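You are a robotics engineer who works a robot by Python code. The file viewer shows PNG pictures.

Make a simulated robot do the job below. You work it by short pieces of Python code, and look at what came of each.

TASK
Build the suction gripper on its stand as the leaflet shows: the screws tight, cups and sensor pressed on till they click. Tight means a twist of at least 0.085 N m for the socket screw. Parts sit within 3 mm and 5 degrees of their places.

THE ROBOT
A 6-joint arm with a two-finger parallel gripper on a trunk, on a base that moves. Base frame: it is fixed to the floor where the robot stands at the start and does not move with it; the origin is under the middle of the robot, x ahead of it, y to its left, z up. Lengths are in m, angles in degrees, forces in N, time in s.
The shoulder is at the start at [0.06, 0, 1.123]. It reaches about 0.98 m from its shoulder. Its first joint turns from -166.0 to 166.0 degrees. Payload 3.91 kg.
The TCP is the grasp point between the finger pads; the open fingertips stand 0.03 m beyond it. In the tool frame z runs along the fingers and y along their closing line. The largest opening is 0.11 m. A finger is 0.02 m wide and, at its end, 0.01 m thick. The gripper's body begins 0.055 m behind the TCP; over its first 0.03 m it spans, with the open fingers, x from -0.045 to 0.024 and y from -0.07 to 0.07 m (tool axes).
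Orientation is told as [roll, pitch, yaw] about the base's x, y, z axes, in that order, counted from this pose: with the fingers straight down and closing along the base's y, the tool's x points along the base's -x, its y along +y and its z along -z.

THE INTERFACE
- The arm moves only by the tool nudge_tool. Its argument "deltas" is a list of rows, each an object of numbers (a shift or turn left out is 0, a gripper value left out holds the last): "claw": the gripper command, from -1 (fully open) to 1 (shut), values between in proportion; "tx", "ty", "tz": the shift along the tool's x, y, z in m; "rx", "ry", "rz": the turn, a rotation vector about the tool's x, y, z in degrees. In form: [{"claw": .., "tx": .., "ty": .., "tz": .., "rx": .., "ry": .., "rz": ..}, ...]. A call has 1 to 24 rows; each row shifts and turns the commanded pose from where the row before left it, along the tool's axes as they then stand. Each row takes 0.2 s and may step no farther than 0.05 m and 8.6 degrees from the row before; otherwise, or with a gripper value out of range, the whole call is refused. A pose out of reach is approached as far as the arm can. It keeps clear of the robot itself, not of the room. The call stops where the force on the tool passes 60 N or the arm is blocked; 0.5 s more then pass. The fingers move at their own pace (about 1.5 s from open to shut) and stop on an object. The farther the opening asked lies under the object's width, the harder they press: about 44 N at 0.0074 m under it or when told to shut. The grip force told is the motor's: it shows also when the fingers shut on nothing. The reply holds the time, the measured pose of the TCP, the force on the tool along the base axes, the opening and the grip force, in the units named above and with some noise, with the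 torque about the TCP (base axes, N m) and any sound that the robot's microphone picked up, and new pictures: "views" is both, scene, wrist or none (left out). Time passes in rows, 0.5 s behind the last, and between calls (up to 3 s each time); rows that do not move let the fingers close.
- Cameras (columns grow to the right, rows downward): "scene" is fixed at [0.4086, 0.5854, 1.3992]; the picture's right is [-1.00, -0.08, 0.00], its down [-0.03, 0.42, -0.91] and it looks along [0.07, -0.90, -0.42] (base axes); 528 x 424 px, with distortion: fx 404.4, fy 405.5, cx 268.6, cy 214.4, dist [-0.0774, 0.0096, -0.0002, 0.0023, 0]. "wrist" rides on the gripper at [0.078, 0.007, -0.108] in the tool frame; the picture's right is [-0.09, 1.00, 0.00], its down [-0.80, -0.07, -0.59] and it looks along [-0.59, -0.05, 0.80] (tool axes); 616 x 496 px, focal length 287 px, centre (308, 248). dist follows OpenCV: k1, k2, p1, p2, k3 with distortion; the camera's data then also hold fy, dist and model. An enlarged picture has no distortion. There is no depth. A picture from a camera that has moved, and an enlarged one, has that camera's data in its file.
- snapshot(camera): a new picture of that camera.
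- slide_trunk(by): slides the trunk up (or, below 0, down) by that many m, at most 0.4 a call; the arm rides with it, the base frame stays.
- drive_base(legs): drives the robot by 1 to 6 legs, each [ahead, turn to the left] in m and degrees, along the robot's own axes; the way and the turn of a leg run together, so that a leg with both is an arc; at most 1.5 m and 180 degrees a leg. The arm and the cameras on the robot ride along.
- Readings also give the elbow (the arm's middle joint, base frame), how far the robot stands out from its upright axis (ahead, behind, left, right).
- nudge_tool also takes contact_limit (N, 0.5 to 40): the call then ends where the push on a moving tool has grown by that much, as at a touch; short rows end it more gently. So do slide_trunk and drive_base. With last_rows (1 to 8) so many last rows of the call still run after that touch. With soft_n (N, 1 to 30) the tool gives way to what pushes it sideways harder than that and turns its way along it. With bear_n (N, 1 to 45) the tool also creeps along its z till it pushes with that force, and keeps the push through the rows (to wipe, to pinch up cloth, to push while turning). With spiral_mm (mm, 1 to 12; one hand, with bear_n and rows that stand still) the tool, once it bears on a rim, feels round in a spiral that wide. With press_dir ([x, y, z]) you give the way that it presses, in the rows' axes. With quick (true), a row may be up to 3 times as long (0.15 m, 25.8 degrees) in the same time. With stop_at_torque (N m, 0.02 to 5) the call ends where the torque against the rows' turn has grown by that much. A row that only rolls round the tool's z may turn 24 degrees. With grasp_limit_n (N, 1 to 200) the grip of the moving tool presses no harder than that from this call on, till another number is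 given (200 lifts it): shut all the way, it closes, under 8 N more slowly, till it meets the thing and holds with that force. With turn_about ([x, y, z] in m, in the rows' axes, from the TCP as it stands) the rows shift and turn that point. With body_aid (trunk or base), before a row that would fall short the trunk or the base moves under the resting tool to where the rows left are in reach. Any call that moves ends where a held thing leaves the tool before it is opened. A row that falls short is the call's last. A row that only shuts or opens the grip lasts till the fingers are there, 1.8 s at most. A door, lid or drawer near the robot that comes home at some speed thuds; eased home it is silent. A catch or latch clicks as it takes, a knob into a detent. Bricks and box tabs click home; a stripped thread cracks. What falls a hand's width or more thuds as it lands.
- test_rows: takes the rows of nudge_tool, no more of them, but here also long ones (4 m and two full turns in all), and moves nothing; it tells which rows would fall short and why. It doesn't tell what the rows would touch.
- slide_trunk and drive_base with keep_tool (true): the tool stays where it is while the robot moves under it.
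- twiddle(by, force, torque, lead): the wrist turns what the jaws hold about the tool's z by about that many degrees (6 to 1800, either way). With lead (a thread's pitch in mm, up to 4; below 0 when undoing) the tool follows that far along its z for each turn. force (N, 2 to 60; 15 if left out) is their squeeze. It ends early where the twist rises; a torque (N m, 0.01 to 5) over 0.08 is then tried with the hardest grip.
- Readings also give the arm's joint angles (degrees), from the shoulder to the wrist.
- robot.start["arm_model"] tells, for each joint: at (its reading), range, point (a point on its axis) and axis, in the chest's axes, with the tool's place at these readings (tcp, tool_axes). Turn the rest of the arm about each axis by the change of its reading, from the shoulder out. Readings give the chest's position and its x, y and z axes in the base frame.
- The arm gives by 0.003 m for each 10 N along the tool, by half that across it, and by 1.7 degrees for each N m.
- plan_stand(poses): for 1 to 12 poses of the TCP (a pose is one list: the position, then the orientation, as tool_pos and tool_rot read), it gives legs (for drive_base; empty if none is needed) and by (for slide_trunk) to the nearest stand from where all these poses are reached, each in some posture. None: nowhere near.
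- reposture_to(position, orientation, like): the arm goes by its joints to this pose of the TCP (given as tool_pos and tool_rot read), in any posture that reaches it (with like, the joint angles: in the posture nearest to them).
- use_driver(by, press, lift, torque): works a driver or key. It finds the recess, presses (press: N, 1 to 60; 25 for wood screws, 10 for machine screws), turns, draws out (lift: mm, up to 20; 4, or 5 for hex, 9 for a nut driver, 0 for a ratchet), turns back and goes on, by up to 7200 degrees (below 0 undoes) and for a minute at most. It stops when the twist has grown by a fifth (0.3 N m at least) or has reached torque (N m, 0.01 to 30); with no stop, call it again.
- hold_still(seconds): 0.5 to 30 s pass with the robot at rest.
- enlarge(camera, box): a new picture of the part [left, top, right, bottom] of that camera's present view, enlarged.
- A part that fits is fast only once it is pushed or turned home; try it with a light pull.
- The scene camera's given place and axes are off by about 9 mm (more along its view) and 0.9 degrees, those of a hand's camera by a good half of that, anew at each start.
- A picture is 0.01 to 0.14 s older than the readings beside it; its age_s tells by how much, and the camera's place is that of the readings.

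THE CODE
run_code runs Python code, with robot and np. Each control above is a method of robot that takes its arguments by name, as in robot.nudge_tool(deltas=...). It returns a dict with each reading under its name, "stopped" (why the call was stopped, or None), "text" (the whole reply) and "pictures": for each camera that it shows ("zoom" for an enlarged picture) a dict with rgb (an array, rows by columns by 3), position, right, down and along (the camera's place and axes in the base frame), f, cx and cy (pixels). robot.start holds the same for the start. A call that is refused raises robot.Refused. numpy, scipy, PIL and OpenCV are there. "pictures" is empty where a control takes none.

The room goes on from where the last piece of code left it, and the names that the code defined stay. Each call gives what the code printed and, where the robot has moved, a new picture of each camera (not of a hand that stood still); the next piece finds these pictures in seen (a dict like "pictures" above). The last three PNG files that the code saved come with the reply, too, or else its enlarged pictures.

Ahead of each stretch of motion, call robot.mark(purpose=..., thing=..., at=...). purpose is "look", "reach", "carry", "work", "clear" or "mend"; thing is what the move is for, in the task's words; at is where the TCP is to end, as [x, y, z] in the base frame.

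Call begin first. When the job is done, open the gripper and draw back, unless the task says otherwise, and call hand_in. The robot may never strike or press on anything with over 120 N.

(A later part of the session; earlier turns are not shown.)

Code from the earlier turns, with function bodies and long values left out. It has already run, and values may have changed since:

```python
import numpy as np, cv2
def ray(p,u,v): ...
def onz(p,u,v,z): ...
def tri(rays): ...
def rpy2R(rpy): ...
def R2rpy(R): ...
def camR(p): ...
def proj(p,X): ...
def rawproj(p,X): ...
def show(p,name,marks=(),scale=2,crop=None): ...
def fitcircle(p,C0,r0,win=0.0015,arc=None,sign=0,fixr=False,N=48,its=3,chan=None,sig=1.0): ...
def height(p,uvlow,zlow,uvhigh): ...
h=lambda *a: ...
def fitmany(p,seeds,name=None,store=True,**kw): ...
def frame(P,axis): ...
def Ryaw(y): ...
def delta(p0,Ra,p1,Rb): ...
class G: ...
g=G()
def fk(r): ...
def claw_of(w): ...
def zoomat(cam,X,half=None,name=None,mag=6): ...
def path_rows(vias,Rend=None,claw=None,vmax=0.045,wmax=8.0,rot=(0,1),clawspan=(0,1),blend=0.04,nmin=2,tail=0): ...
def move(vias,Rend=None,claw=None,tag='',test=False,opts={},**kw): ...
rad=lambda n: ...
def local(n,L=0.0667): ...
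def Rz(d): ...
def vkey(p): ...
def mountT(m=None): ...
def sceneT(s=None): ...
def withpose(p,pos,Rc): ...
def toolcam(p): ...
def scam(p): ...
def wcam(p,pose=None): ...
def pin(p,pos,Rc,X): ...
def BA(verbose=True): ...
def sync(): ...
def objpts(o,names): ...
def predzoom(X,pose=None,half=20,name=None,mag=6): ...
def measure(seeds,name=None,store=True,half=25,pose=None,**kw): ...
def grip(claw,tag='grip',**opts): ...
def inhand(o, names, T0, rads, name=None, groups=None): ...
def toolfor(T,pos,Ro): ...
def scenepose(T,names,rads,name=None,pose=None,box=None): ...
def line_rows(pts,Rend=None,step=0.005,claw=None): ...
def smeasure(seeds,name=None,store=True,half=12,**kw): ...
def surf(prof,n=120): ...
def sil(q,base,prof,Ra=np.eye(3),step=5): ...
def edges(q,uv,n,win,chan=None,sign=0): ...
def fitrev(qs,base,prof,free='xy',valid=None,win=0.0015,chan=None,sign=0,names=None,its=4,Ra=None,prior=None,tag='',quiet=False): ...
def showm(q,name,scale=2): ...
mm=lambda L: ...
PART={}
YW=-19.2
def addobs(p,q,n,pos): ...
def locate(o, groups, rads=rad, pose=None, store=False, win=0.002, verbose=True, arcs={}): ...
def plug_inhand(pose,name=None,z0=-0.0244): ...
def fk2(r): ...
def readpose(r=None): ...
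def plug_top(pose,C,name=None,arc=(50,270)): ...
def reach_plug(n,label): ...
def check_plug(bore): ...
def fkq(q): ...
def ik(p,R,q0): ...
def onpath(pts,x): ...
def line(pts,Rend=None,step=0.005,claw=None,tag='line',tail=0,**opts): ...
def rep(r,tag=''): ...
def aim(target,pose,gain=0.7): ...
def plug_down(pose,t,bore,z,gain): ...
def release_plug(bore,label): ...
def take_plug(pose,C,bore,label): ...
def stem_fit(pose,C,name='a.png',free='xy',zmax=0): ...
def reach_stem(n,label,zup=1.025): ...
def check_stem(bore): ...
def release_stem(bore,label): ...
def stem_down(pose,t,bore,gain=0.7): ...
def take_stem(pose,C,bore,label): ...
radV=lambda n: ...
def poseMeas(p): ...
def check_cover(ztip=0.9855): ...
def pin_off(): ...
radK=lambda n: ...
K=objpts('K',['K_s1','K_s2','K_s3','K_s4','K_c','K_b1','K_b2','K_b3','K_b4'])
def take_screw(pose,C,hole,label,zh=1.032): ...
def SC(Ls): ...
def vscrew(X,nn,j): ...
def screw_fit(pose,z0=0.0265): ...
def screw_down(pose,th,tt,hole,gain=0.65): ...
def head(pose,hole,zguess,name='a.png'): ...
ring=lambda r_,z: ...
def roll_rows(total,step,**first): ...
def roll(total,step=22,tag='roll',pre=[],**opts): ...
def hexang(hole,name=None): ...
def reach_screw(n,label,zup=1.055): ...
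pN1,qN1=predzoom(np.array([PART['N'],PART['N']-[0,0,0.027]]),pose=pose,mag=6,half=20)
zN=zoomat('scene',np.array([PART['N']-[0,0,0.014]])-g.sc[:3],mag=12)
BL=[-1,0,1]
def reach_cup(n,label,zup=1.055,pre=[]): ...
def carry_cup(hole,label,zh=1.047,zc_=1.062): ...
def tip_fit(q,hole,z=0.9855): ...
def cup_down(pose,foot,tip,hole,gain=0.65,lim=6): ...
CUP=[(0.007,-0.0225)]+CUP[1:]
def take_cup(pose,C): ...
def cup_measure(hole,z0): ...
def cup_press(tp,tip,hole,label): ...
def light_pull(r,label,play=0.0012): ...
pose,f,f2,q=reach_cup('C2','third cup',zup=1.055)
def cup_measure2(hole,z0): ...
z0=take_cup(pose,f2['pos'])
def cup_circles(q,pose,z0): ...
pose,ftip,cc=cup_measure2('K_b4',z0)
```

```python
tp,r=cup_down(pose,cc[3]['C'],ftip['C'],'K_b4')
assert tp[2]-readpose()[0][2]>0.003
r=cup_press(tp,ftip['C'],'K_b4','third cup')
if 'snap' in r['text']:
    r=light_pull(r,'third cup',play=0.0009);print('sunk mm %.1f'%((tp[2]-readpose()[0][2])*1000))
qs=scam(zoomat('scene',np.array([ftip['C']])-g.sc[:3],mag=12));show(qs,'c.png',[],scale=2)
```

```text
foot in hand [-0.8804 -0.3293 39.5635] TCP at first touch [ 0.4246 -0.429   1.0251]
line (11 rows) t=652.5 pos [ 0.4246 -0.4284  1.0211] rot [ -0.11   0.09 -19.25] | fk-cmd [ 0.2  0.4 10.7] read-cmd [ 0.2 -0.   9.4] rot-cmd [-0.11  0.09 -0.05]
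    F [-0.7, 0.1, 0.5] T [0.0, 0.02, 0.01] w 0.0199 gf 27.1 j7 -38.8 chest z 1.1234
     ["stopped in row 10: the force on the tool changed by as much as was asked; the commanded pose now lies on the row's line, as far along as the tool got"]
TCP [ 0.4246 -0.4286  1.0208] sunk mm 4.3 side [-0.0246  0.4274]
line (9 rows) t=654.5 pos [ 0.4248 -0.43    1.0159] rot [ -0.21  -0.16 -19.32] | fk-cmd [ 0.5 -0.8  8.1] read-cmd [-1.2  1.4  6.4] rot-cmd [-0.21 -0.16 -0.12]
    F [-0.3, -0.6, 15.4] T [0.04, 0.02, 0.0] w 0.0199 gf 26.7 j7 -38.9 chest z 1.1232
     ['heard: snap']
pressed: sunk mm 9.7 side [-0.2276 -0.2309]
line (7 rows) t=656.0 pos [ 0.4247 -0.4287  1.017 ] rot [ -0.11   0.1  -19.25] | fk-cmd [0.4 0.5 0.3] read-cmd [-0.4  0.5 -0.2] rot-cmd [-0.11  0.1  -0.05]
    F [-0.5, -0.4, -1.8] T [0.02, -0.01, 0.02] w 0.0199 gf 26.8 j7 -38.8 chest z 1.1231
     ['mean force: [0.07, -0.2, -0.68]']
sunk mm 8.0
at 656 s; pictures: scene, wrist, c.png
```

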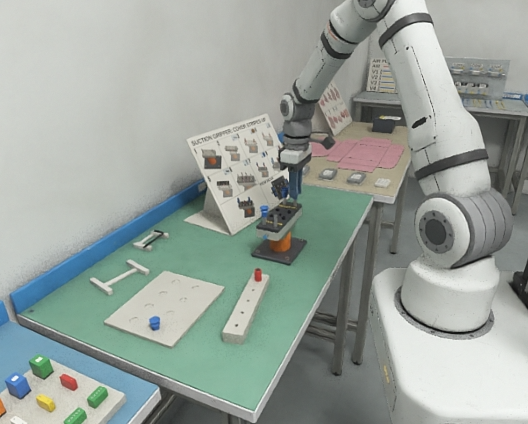

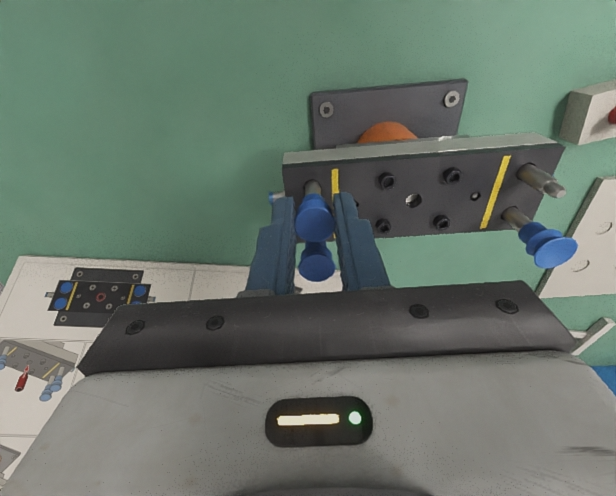

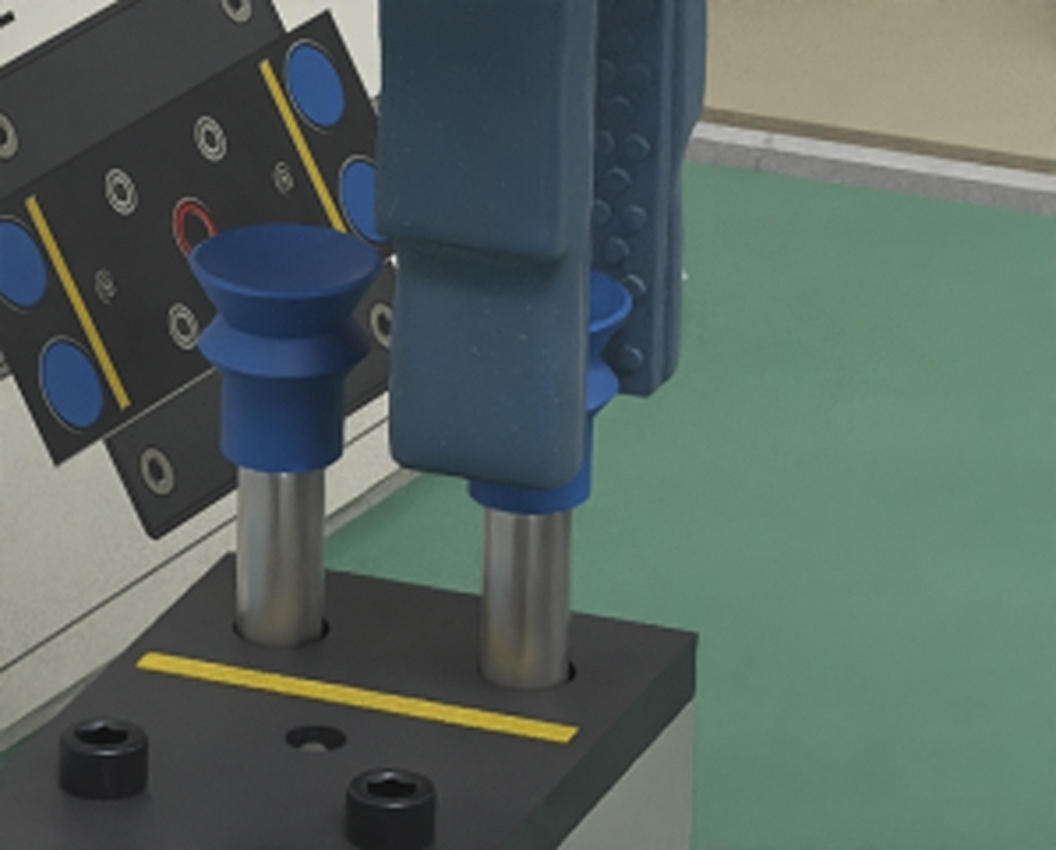

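```python
r=line([g.p+[0,0,0.0014]],Ryaw(YW),step=0.0007,tail=3)
sunk=(tp[2]-readpose()[0][2])*1000;print('sunk',sunk,r.get('mean force'))
assert r['contact_force'][2]<-1.5 and sunk>7.4
robot.mark(purpose='clear',thing='third cup',at=[g.p[0],g.p[1],1.05])
r=grip(claw_of(0.033))
pose,f,f2,q=reach_cup('C1','fourth cup',zup=1.06)
```

```text
line (5 rows) t=657.1 pos [ 0.4236 -0.4289  1.0169] rot [ -0.09   0.23 -19.28] | fk-cmd [-0.8  0.2 -1.3] read-cmd [-0.6  0.2 -1.5] rot-cmd [-0.09  0.23 -0.08]
    F [-0.5, 0.7, -5.8] T [-0.03, 0.05, 0.03] w 0.0199 gf 26.5 j7 -38.8 chest z 1.1231
     ['mean force: [-0.79, -0.23, -5.23]']
sunk 7.976055833375018 [-0.79, -0.23, -5.23]
grip t=658.3 pos [ 0.4245 -0.4283  1.0165] rot [ -0.11   0.1  -19.25] | fk-cmd [ 0.1  0.8 -1.6] read-cmd [-0.5  1.  -1.7] rot-cmd [-0.11  0.1  -0.05]
    F [0.2, 0.3, -0.7] T [-0.01, -0.04, 0.01] w 0.0334 gf 0.1 j7 -38.8 chest z 1.1232
     ['mean force: [-0.13, -0.06, 0.03]']
 (16 rows) t=662.1 pos [ 0.6924 -0.0255  0.9141] rot [ -0.09   0.09 -19.31] | fk-cmd [ 1.   1.6 -0.4] read-cmd [ 0.7  1.3 -1.6] rot-cmd [-0.09  0.09 -0.11]
    F [-0.9, 0.0, 0.0] T [-0.01, 0.01, -0.01] w 0.0334 gf 0.1 j7 16.7 chest z 1.1232
pose [ 0.6921 -0.0255  0.9137] [ -0.073    0.1044 -19.337 ]
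wrist [ 0.6914 -0.0267  0.8783] shift [-0.02  0.3   0.  ] dr 0.00 tilt [-0.  0.] res mm [0.024] n [108]
both [ 0.6913 -0.0267  0.8786] shift [-0.14  0.06  0.26] dr -0.00 tilt [-0. -0.] res mm [0.029, 0.028] n [108, 69]
at 662 s; pictures: scene, wrist, a.png
```

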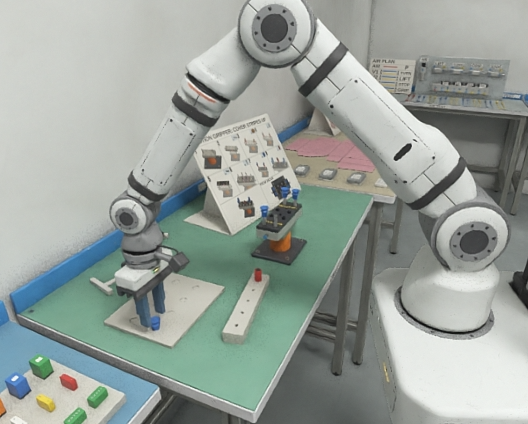

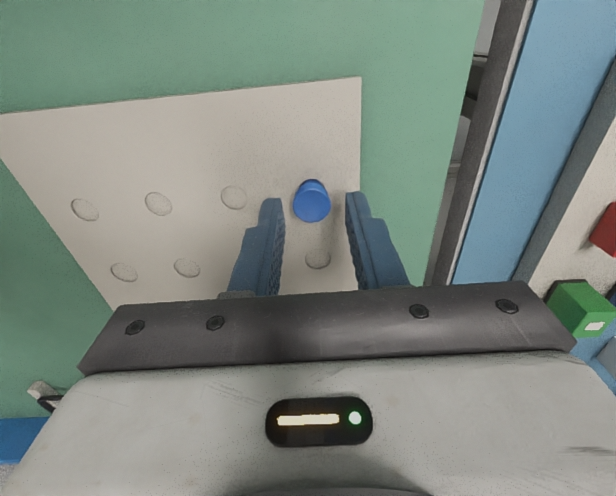

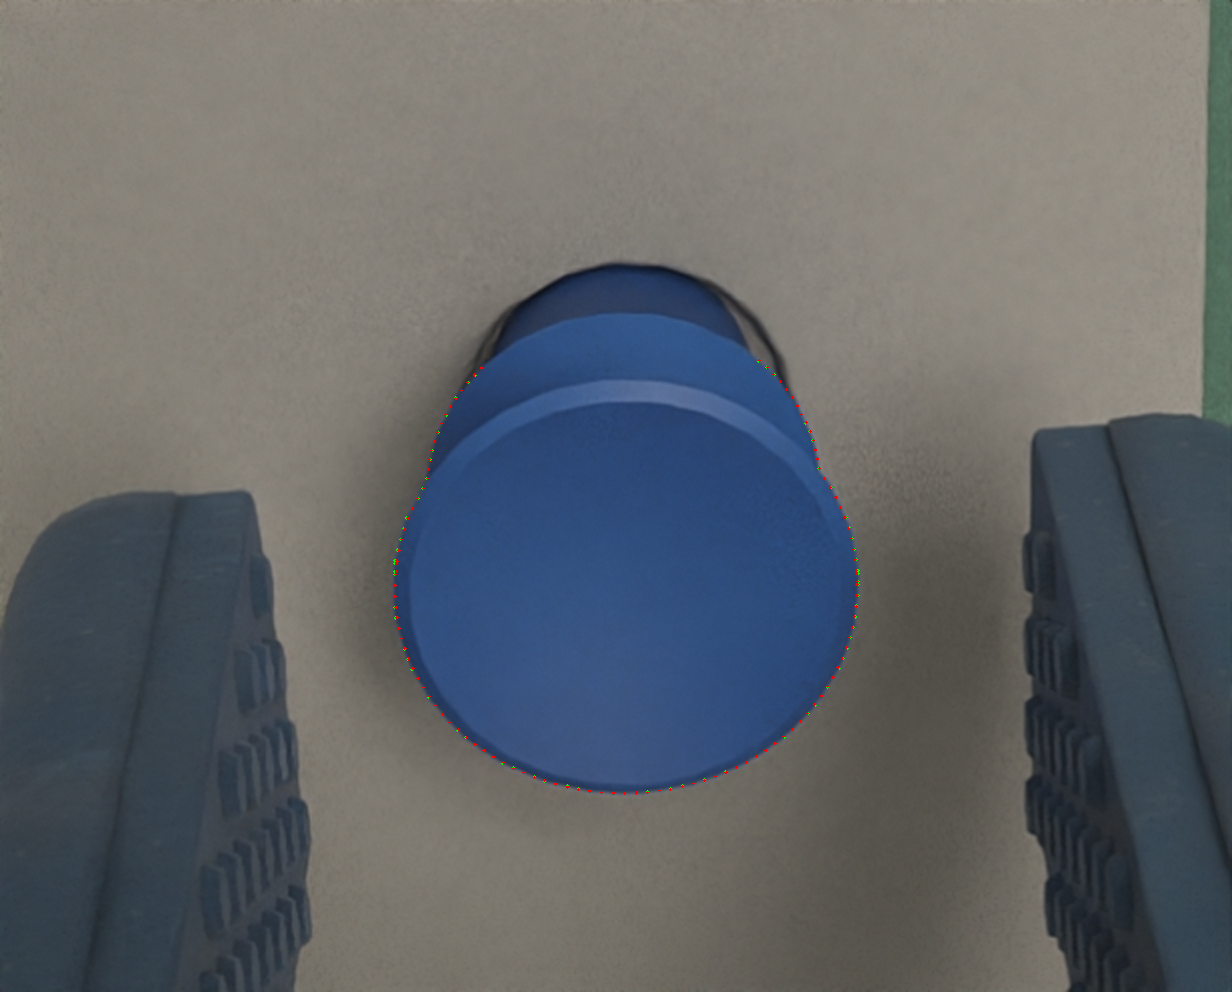

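```python
z0=take_cup(pose,f2['pos']);print('lip below TCP',z0)
r=carry_cup('K_b2','fourth cup',zh=1.048)
pose,ftip,cc=cup_measure2('K_b2',z0)
```

```text
line (4 rows) t=663.4 pos [ 0.6904 -0.0273  0.8947] rot [ -0.12   0.19 -19.31] | fk-cmd [-0.4  0.4 -0.8] read-cmd [-1.2  1.4 -0.4] rot-cmd [-0.12  0.19 -0.11]
    F [-0.2, -0.2, -0.6] T [0.01, -0.01, 0.02] w 0.0334 gf 0.0 j7 16.5 chest z 1.1232
grip t=664.6 pos [ 0.691  -0.0275  0.896 ] rot [ -0.17   0.17 -19.33] | fk-cmd [0.1 0.2 0.5] read-cmd [ 0.3  1.1 -0.3] rot-cmd [-0.17  0.17 -0.13]
    F [0.0, -0.4, 0.1] T [-0.02, -0.03, 0.01] w 0.0204 gf 26.3 j7 16.6 chest z 1.1232
     ['mean force: [-0.14, -0.09, 0.33]']
lip below TCP 0.01743769806995077
 (13 rows) t=667.7 pos [ 0.4685 -0.303   1.0489] rot [  0.02   0.21 -19.22] | fk-cmd [-0.8  0.4  0.9] read-cmd [-1.7  1.4  0.4] rot-cmd [ 0.02  0.21 -0.02]
    F [0.9, 0.5, -0.6] T [-0.02, 0.01, 0.01] w 0.0202 gf 25.4 j7 -25.1 chest z 1.1232
reject K_d1 0.0002433730526089739 0.00282300602923056
reject K_d2 0.00021023802466672587 0.0030128362882762137
located [ 0.4685 -0.3025  1.0488] [  0.03   0.16 -19.24] shift [ 0.23  0.45 -0.1 ] [ 0.01 -0.01  0.  ] n 1 cost 0.4
K_b2 tip [ 0.4698 -0.3032  0.9855] off hole [0.46 0.17] r 2.20 res 0.026
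foot [ 0.4687 -0.3027  1.0089] 0.02140884851383352
bellows [ 0.4689 -0.3028  1.0214] 0.015358472329400456
lip near [ 0.4689 -0.3028  1.0314] 0.016407514860535682
lip far [ 0.4687 -0.3025  1.0314] 0.09103707890298612
scene z [ 0.4688 -0.3026  1.0312] shift [-0.   -0.   -0.13] dr 0.00 tilt [-0.  0.] res mm [0.024] n [12]
at 668 s; pictures: scene, wrist, a.png, b.png
```

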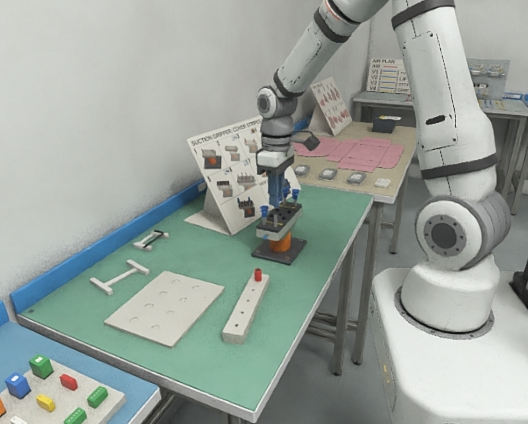

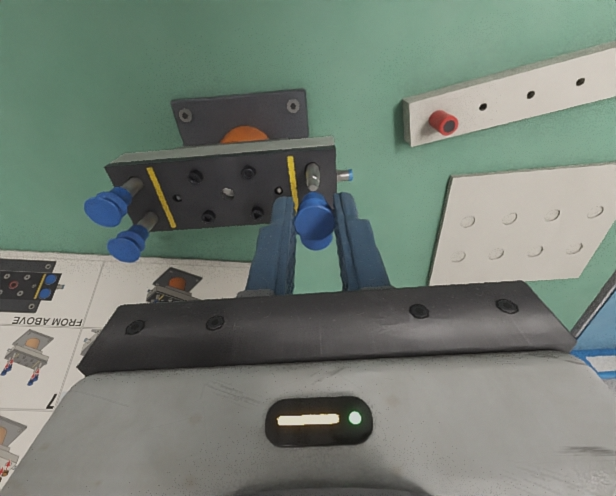

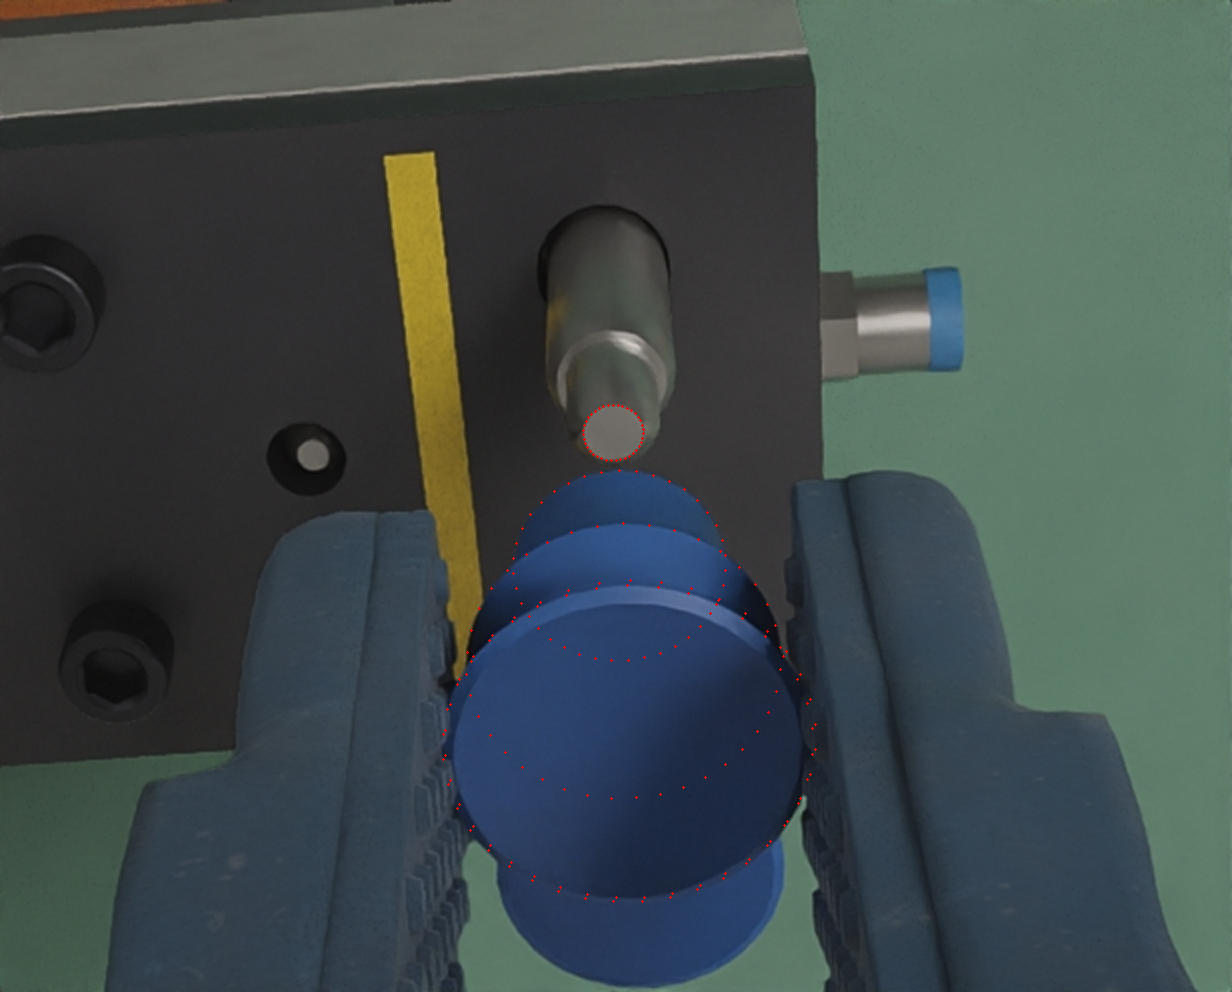

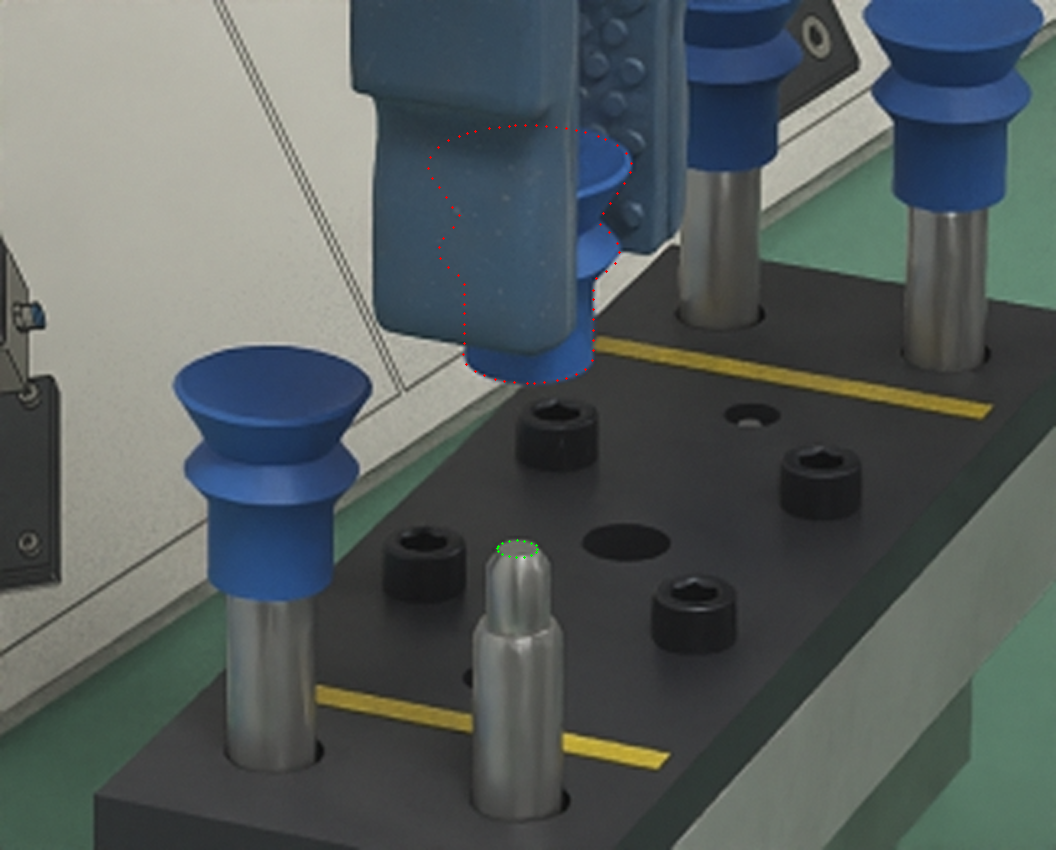

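```python
tp,r=cup_down(pose,cc[3]['C'],ftip['C'],'K_b2')
assert tp[2]-readpose()[0][2]>0.003
r=cup_press(tp,ftip['C'],'K_b2','fourth cup')
if 'snap' in r['text']:
    r=light_pull(r,'fourth cup',play=0.0013);print('sunk mm %.1f'%((tp[2]-readpose()[0][2])*1000))
qs=scam(zoomat('scene',np.array([ftip['C']])-g.sc[:3],mag=12));show(qs,'c.png',[],scale=2)
```

```text
foot in hand [-0.4029 -0.118  39.9366] TCP at first touch [ 0.4696 -0.303   1.0254]
line (11 rows) t=670.2 pos [ 0.4698 -0.3032  1.0216] rot [  0.03   0.22 -19.22] | fk-cmd [-0.1  0.5 10.7] read-cmd [-0.8  0.4 11.7] rot-cmd [ 0.03  0.22 -0.02]
    F [0.9, 0.2, -0.7] T [0.04, -0.01, -0.01] w 0.0202 gf 25.4 j7 -25.0 chest z 1.1231
     ["stopped in row 10: the force on the tool changed by as much as was asked; the commanded pose now lies on the row's line, as far along as the tool got"]
TCP [ 0.4697 -0.303   1.0217] sunk mm 3.7 side [0.1138 0.0263]
line (9 rows) t=672.3 pos [ 0.4701 -0.3041  1.0162] rot [ -0.07  -0.14 -19.19] | fk-cmd [ 0.3 -0.5  7.5] read-cmd [-0.5 -0.9  6.1] rot-cmd [-0.07 -0.14  0.01]
    F [-0.5, 0.7, 17.1] T [0.02, -0.02, 0.01] w 0.0202 gf 25.1 j7 -25.2 chest z 1.1231
     ['heard: snap']
pressed: sunk mm 9.3 side [ 0.1434 -1.0701]
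line (7 rows) t=673.7 pos [ 0.4692 -0.3037  1.0164] rot [  0.03   0.23 -19.22] | fk-cmd [-0.6 -0.1 -2.3] read-cmd [-1.   0.2 -2.4] rot-cmd [ 0.03  0.23 -0.02]
    F [-0.1, 0.6, -4.5] T [0.0, 0.0, -0.01] w 0.0202 gf 25.5 j7 -25.1 chest z 1.1224
     ['mean force: [-0.26, 0.25, -4.37]']
sunk mm 8.4
at 674 s; pictures: scene, wrist, c.png
```

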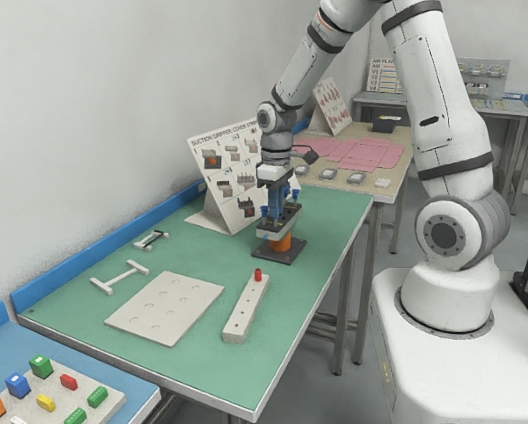

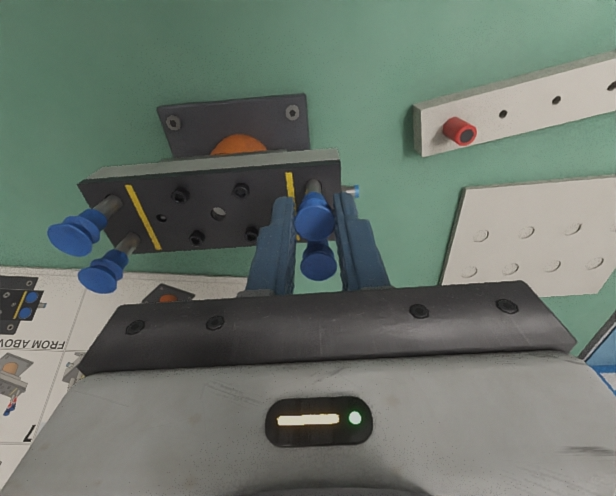

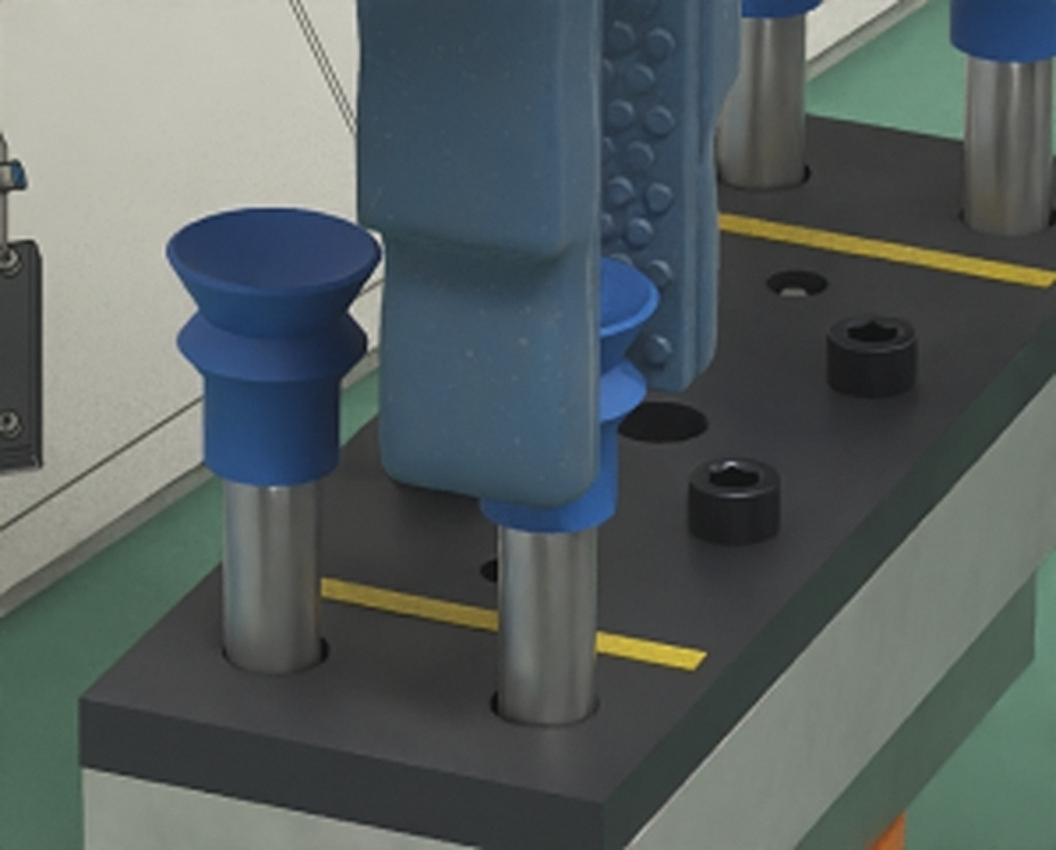

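```python
RD=[1,-1,0]
SEN=[(0.008,-0.0265),(0.008,-0.0012),(0.0070,0.0)]
qsN=scam(zN);qsN['_marks']=[];qN1['_marks']=[]
pN2,qN2=predzoom(np.array([PART['N'],PART['N']-[0,0,0.027]]),pose=readpose(),mag=6,half=20)
fN=fitrev([qsN,qN1,qN2],PART['N'],SEN,'xyzr',chan=RD,sign=-1,win=0.002,tag='sensor')
show(qsN,'b.png',qsN['_marks'],scale=2)
P=fN['pos']
robot.mark(purpose='clear',thing='fourth cup',at=[g.p[0],g.p[1],1.05])
r=grip(claw_of(0.031))
robot.mark(purpose='reach',thing='sensor',at=[P[0],P[1],P[2]+0.016])
r=move([[g.p[0],g.p[1],1.052],[P[0],P[1],1.035],[P[0],P[1],P[2]+0.036]],Ryaw(YW),claw_of(0.027),clawspan=(0.4,0.9),blend=0.03)
pose=readpose();print('pose',pose[0],R2rpy(pose[1]))
p,q=predzoom(np.array([P,P-[0,0,0.027]]),pose=pose,mag=6,half=28)
f=fitrev(q,P,SEN,'xy',chan=RD,sign=-1,win=0.003,tag='wrist')
f2=fitrev([q,qsN],f['pos'],SEN,'xyzrt',chan=RD,sign=-1,win=0.001,tag='both')
show(q,'a.png',q['_marks'],scale=2)
```

```text
sensor [ 0.5019 -0.1888  0.9003] shift [ 0.05 -0.26 -0.28] dr -0.05 tilt [0. 0.] res mm [0.08, 0.045, 0.049] n [84, 135, 102]
grip t=674.7 pos [ 0.4693 -0.3038  1.0167] rot [ -0.02   0.13 -19.22] | fk-cmd [-0.5 -0.1 -2.1] read-cmd [-0.6  0.  -2.4] rot-cmd [-0.02  0.13 -0.02]
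    F [-0.5, 0.2, 0.3] T [0.01, -0.03, 0.0] w 0.0313 gf 0.0 j7 -25.1 chest z 1.1225
     ['mean force: [0.06, -0.17, 0.04]']
 (9 rows) t=676.9 pos [ 0.5013 -0.1891  0.9347] rot [ -0.04   0.03 -19.3 ] | fk-cmd [-0.6 -0.3 -1.6] read-cmd [-2.1  0.5 -1.7] rot-cmd [-0.04  0.03 -0.1 ]
    F [-0.1, -0.1, -0.7] T [0.0, -0.01, 0.01] w 0.0275 gf 0.2 j7 -9.5 chest z 1.1225
pose [ 0.5011 -0.1889  0.9347] [ -0.0206   0.0952 -19.2815]
wrist [ 0.5021 -0.1893  0.9003] shift [ 0.2  -0.56  0.  ] dr 0.00 tilt [0. 0.] res mm [0.039] n [131]
both [ 0.5021 -0.1893  0.9003] shift [ 0.01 -0.02  0.03] dr -0.03 tilt [0.2 0.4] res mm [0.028, 0.126] n [132, 84]
at 677 s; pictures: scene, wrist, b.png, a.png
```

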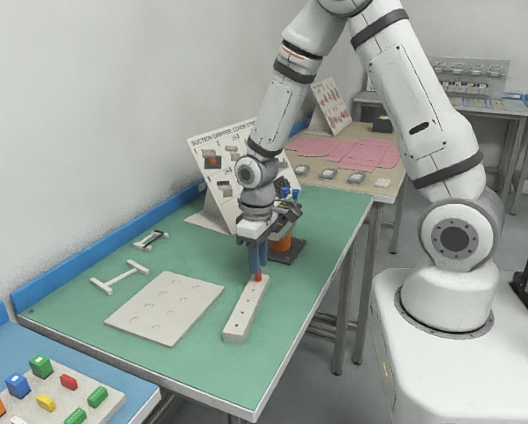

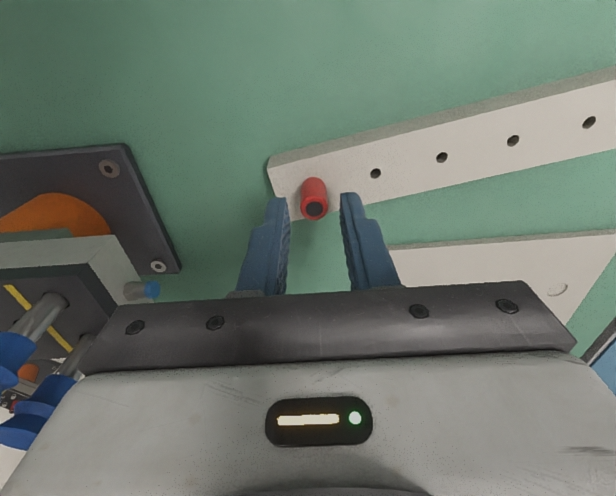

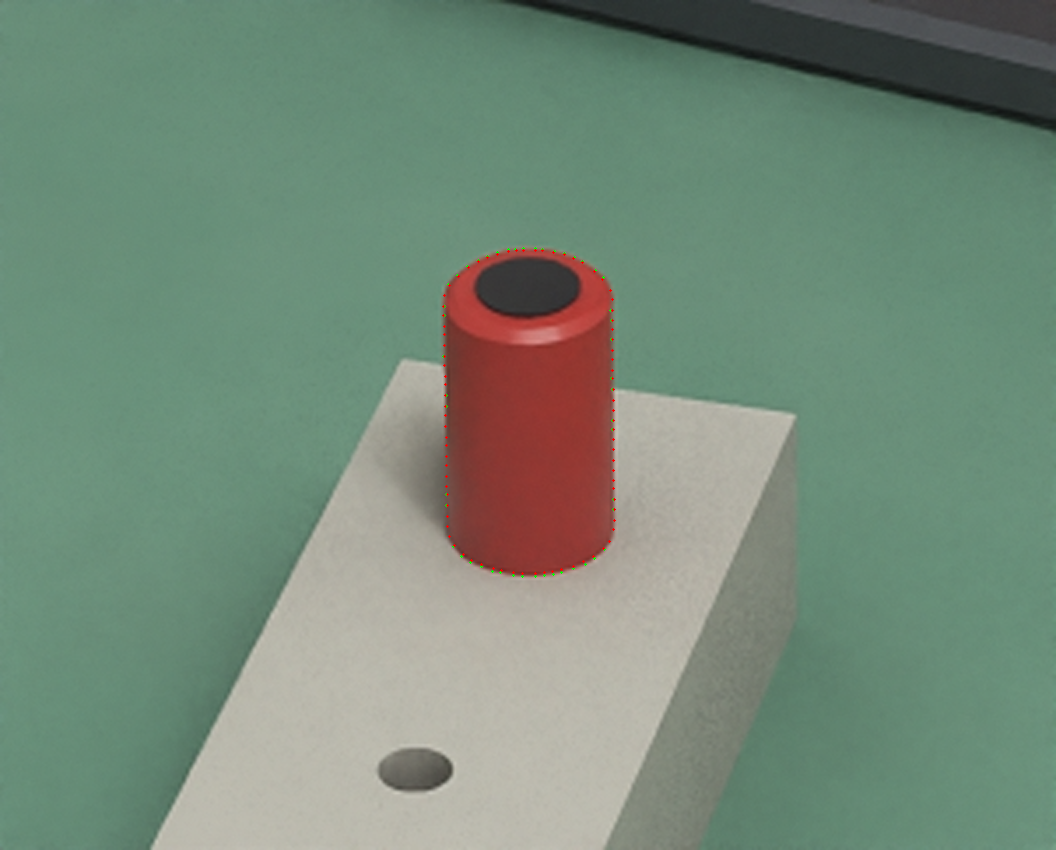

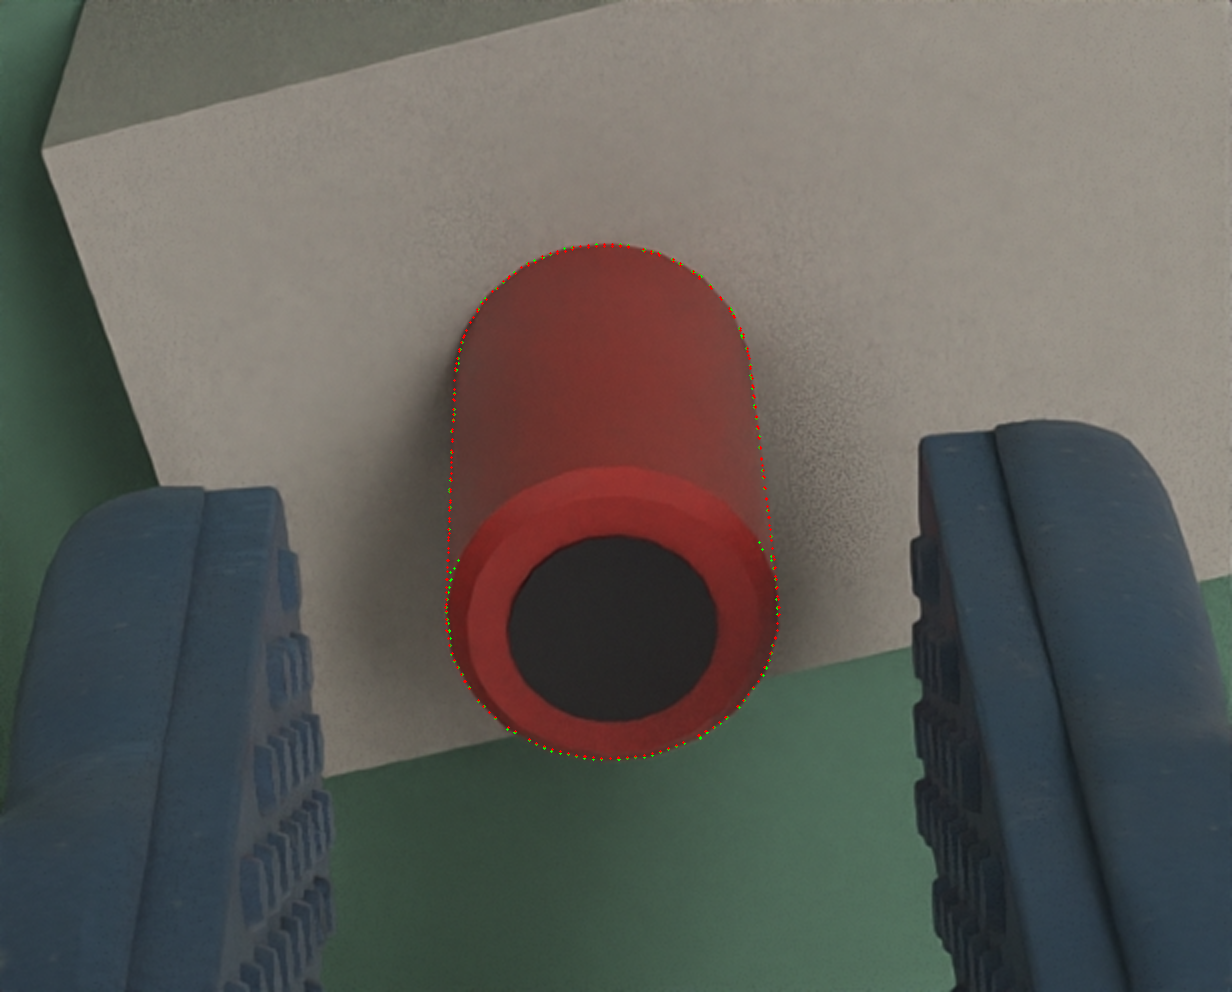

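```python
C=f2['pos']
r=line([aim([C[0],C[1],C[2]+0.0155],pose,0.65)],Ryaw(YW),contact_limit=4)
r=grip(1.0,grasp_limit_n=35)
assert 0.012<r['gripper_width']<0.017
z0=readpose()[0][2]-C[2];print('top below TCP',z0)
T=K['K_c']
robot.mark(purpose='carry',thing='sensor into the centre hole',at=[T[0],T[1],0.997])
mid=g.p[:2]+(T[:2]-g.p[:2])*((-0.250-g.p[1])/(T[1]-g.p[1]))
r=move([[g.p[0],g.p[1],1.03],[mid[0],mid[1],1.082],[T[0],T[1],1.082],[T[0],T[1],1.031]],Ryaw(YW),blend=0.03)
pose=locate('K',[['K_d1'],['K_d2'],['K_c']],rads=radK,win=0.002)
Ct=pose[0]+pose[1]@[0,0,z0]
pw,qw=predzoom(np.array([Ct,T]),pose=pose,mag=6,half=26,name='a.png')
qs=scam(zoomat('scene',np.array([Ct-[0,0,0.03]])-g.sc[:3],mag=11));show(qs,'b.png',[],scale=2)
```

```text
line (4 rows) t=678.2 pos [ 0.5018 -0.1893  0.9153] rot [ -0.03   0.11 -19.2 ] | fk-cmd [-0.9 -0.  -1.5] read-cmd [-0.5 -0.6 -1.3] rot-cmd [-0.03  0.11 -0.  ]
    F [1.3, -0.3, -0.4] T [-0.01, 0.03, 0.04] w 0.0275 gf 0.1 j7 -9.6 chest z 1.1225
grip t=679.2 pos [ 0.5014 -0.1899  0.9152] rot [ -0.02   0.11 -19.3 ] | fk-cmd [-1.3 -0.6 -1.6] read-cmd [-1.8  1.1 -2.4] rot-cmd [-0.02  0.11 -0.1 ]
    F [-0.3, 0.1, -1.1] T [-0.02, -0.02, 0.05] w 0.0144 gf 31.7 j7 -9.6 chest z 1.1224
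     ['mean force: [-0.07, -0.12, 0.12]']
top below TCP 0.01498170350943151
 (11 rows) t=681.8 pos [ 0.4609 -0.3727  1.0299] rot [ -0.     0.13 -19.22] | fk-cmd [-0.3 -1.2 -1.1] read-cmd [-1.5 -1.6 -1.7] rot-cmd [-0.    0.13 -0.02]
    F [0.3, 0.4, -0.2] T [0.05, 0.0, 0.02] w 0.0144 gf 32.0 j7 -31.7 chest z 1.1225
reject K_d1 0.0002554065541664262 0.002544885588482625
reject K_d2 0.0002088181948008928 0.0028448339768066162
located [ 0.4605 -0.3728  1.0298] [ -0.01   0.17 -19.25] shift [-0.21  0.18 -0.11] [0. 0. 0.] n 1 cost 0.1
at 682 s; pictures: scene, wrist, a.png, b.png
```

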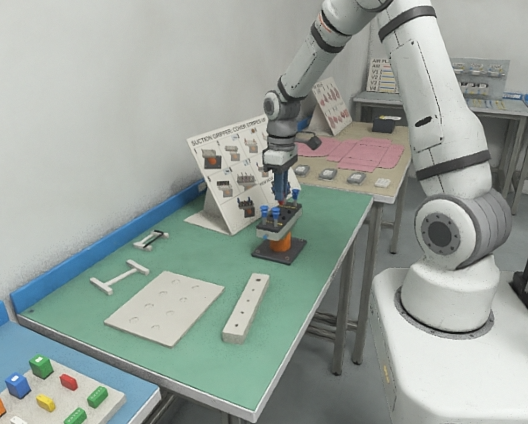

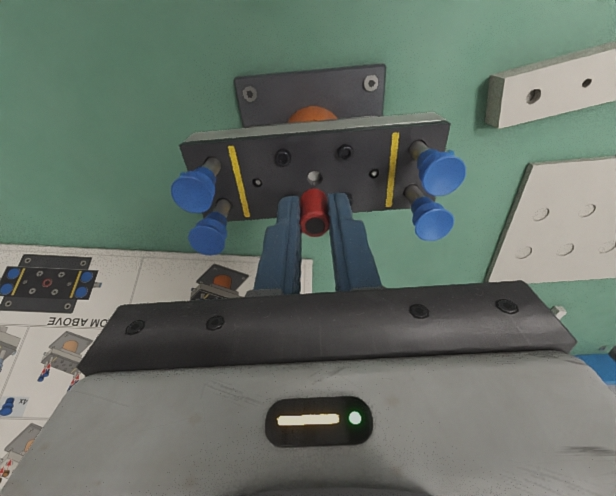

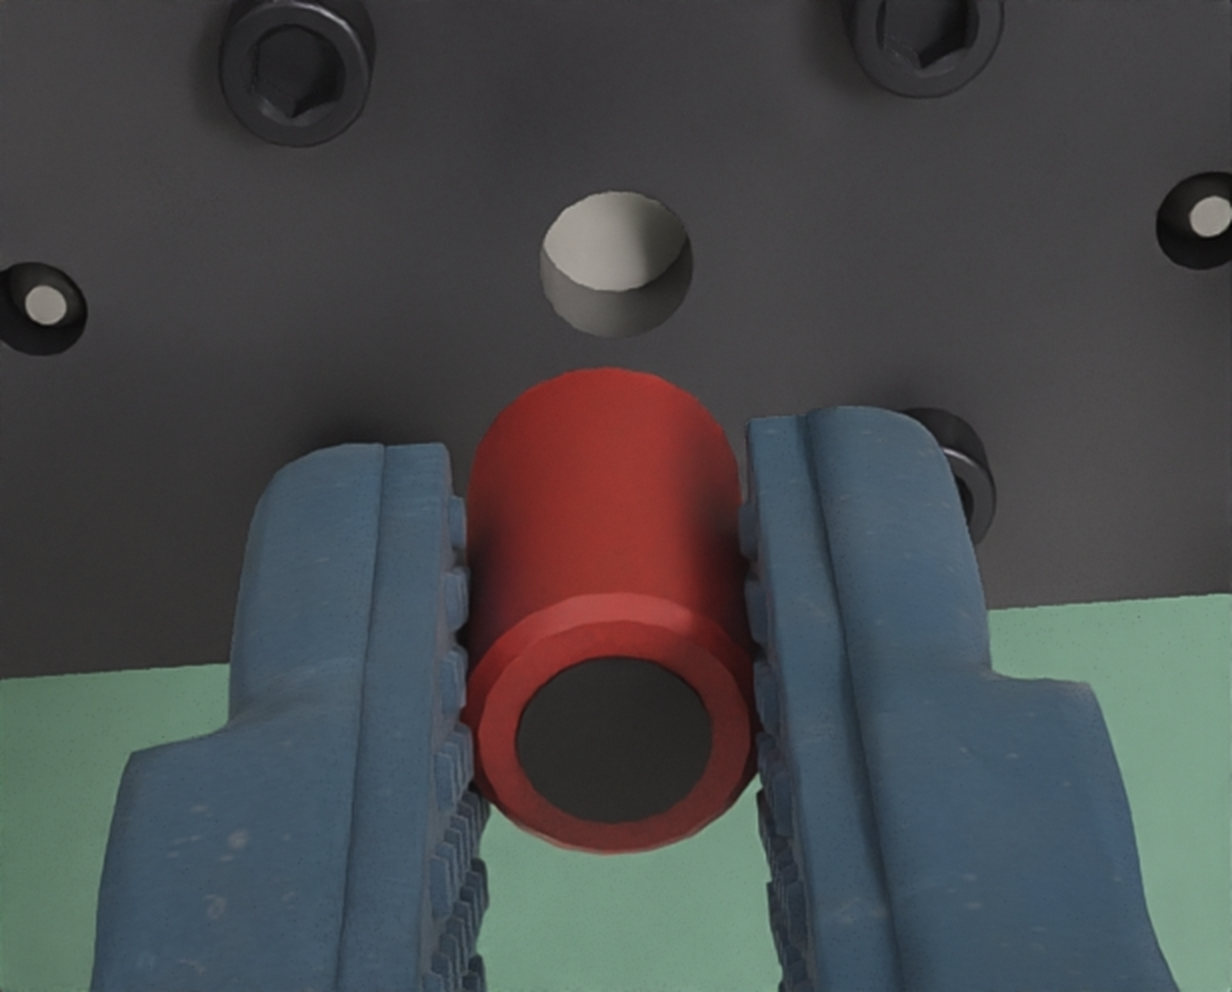

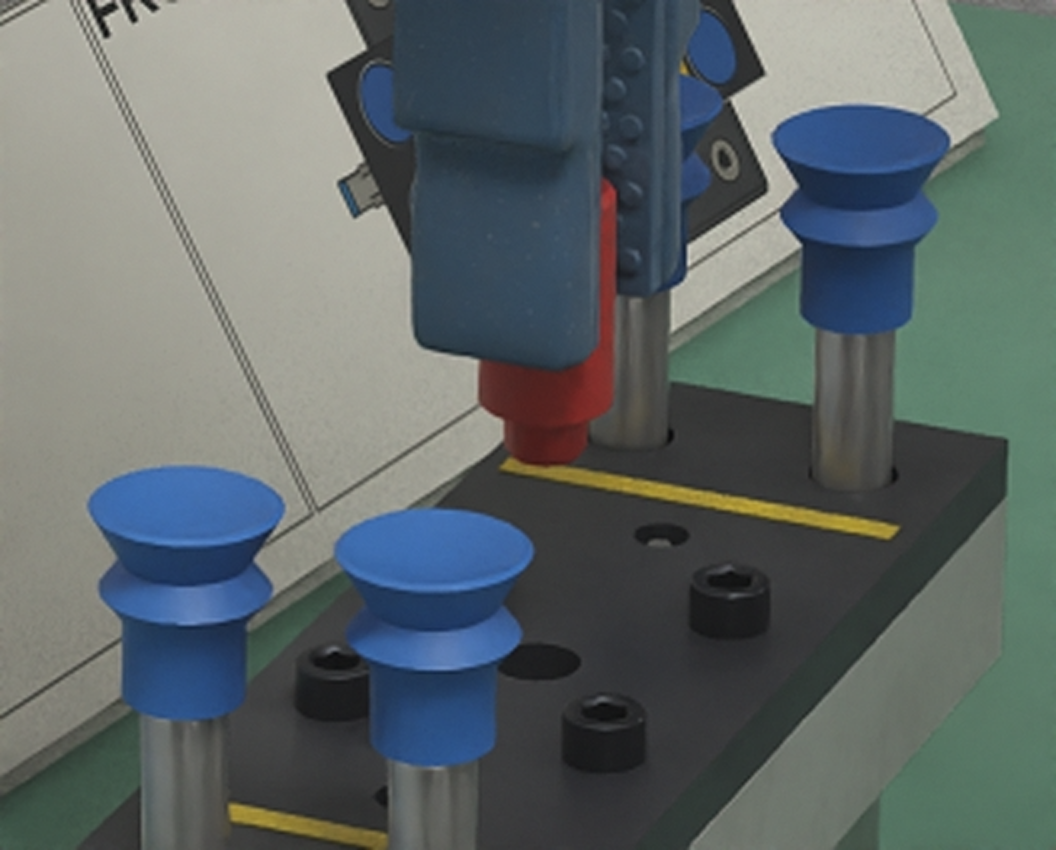

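```python
SEN2=[(0.0040,-0.034),(0.005,-0.0325),(0.005,-0.02651),(0.008,-0.0265),(0.008,-0.0012),(0.0070,0.0)]
fh=fitcircle(qw,T,0.005275,win=0.001,N=72);print('hole',fh['C'],fh['r'],fh['res'],(fh['C']-T)*1000)
ty=pose[1][:,1]
def vs(X,nn,j):
    if j==0: return (np.abs(X@ty)<0.0068)
    return (X[:,2]<-0.0235)|((nn[:,0]>0.7)&(X[:,2]<-0.002))
qw['_marks']=[];qs['_marks']=[]
fs=fitrev([qw,qs],Ct,SEN2,'xyzt',chan=RD,sign=-1,win=0.0018,valid=vs,its=5,tag='sensor')
show(qw,'a.png',qw['_marks']+[(fh['ring'],(255,255,0))]);show(qs,'b.png',qs['_marks']+[(proj(qs,fh['C']+0.00528*np.c_[np.cos(np.arange(0,6.28,.2)),np.sin(np.arange(0,6.28,.2)),np.zeros(32)]),(255,255,0))],scale=3)
pin_=fs['pos']+fs['R']@[0,0,-0.034];print('pin tip',pin_,'in hand',pose[1].T@(pin_-pose[0])*1000)
```

```text
hole [ 0.4612 -0.3715  0.9546] 0.005253323907858892 4.5603057520827474e-05 [-0.0071 -0.0014  0.    ]
sensor [ 0.4607 -0.373   1.0147] shift [ 0.24 -0.18 -0.09] dr 0.00 tilt [0.2 0.5] res mm [0.024, 0.124] n [51, 43]
pin tip [ 0.4604 -0.3728  0.9807] in hand [-0.0376 -0.0623 49.0742]
at 682 s; pictures: a.png, b.png
```

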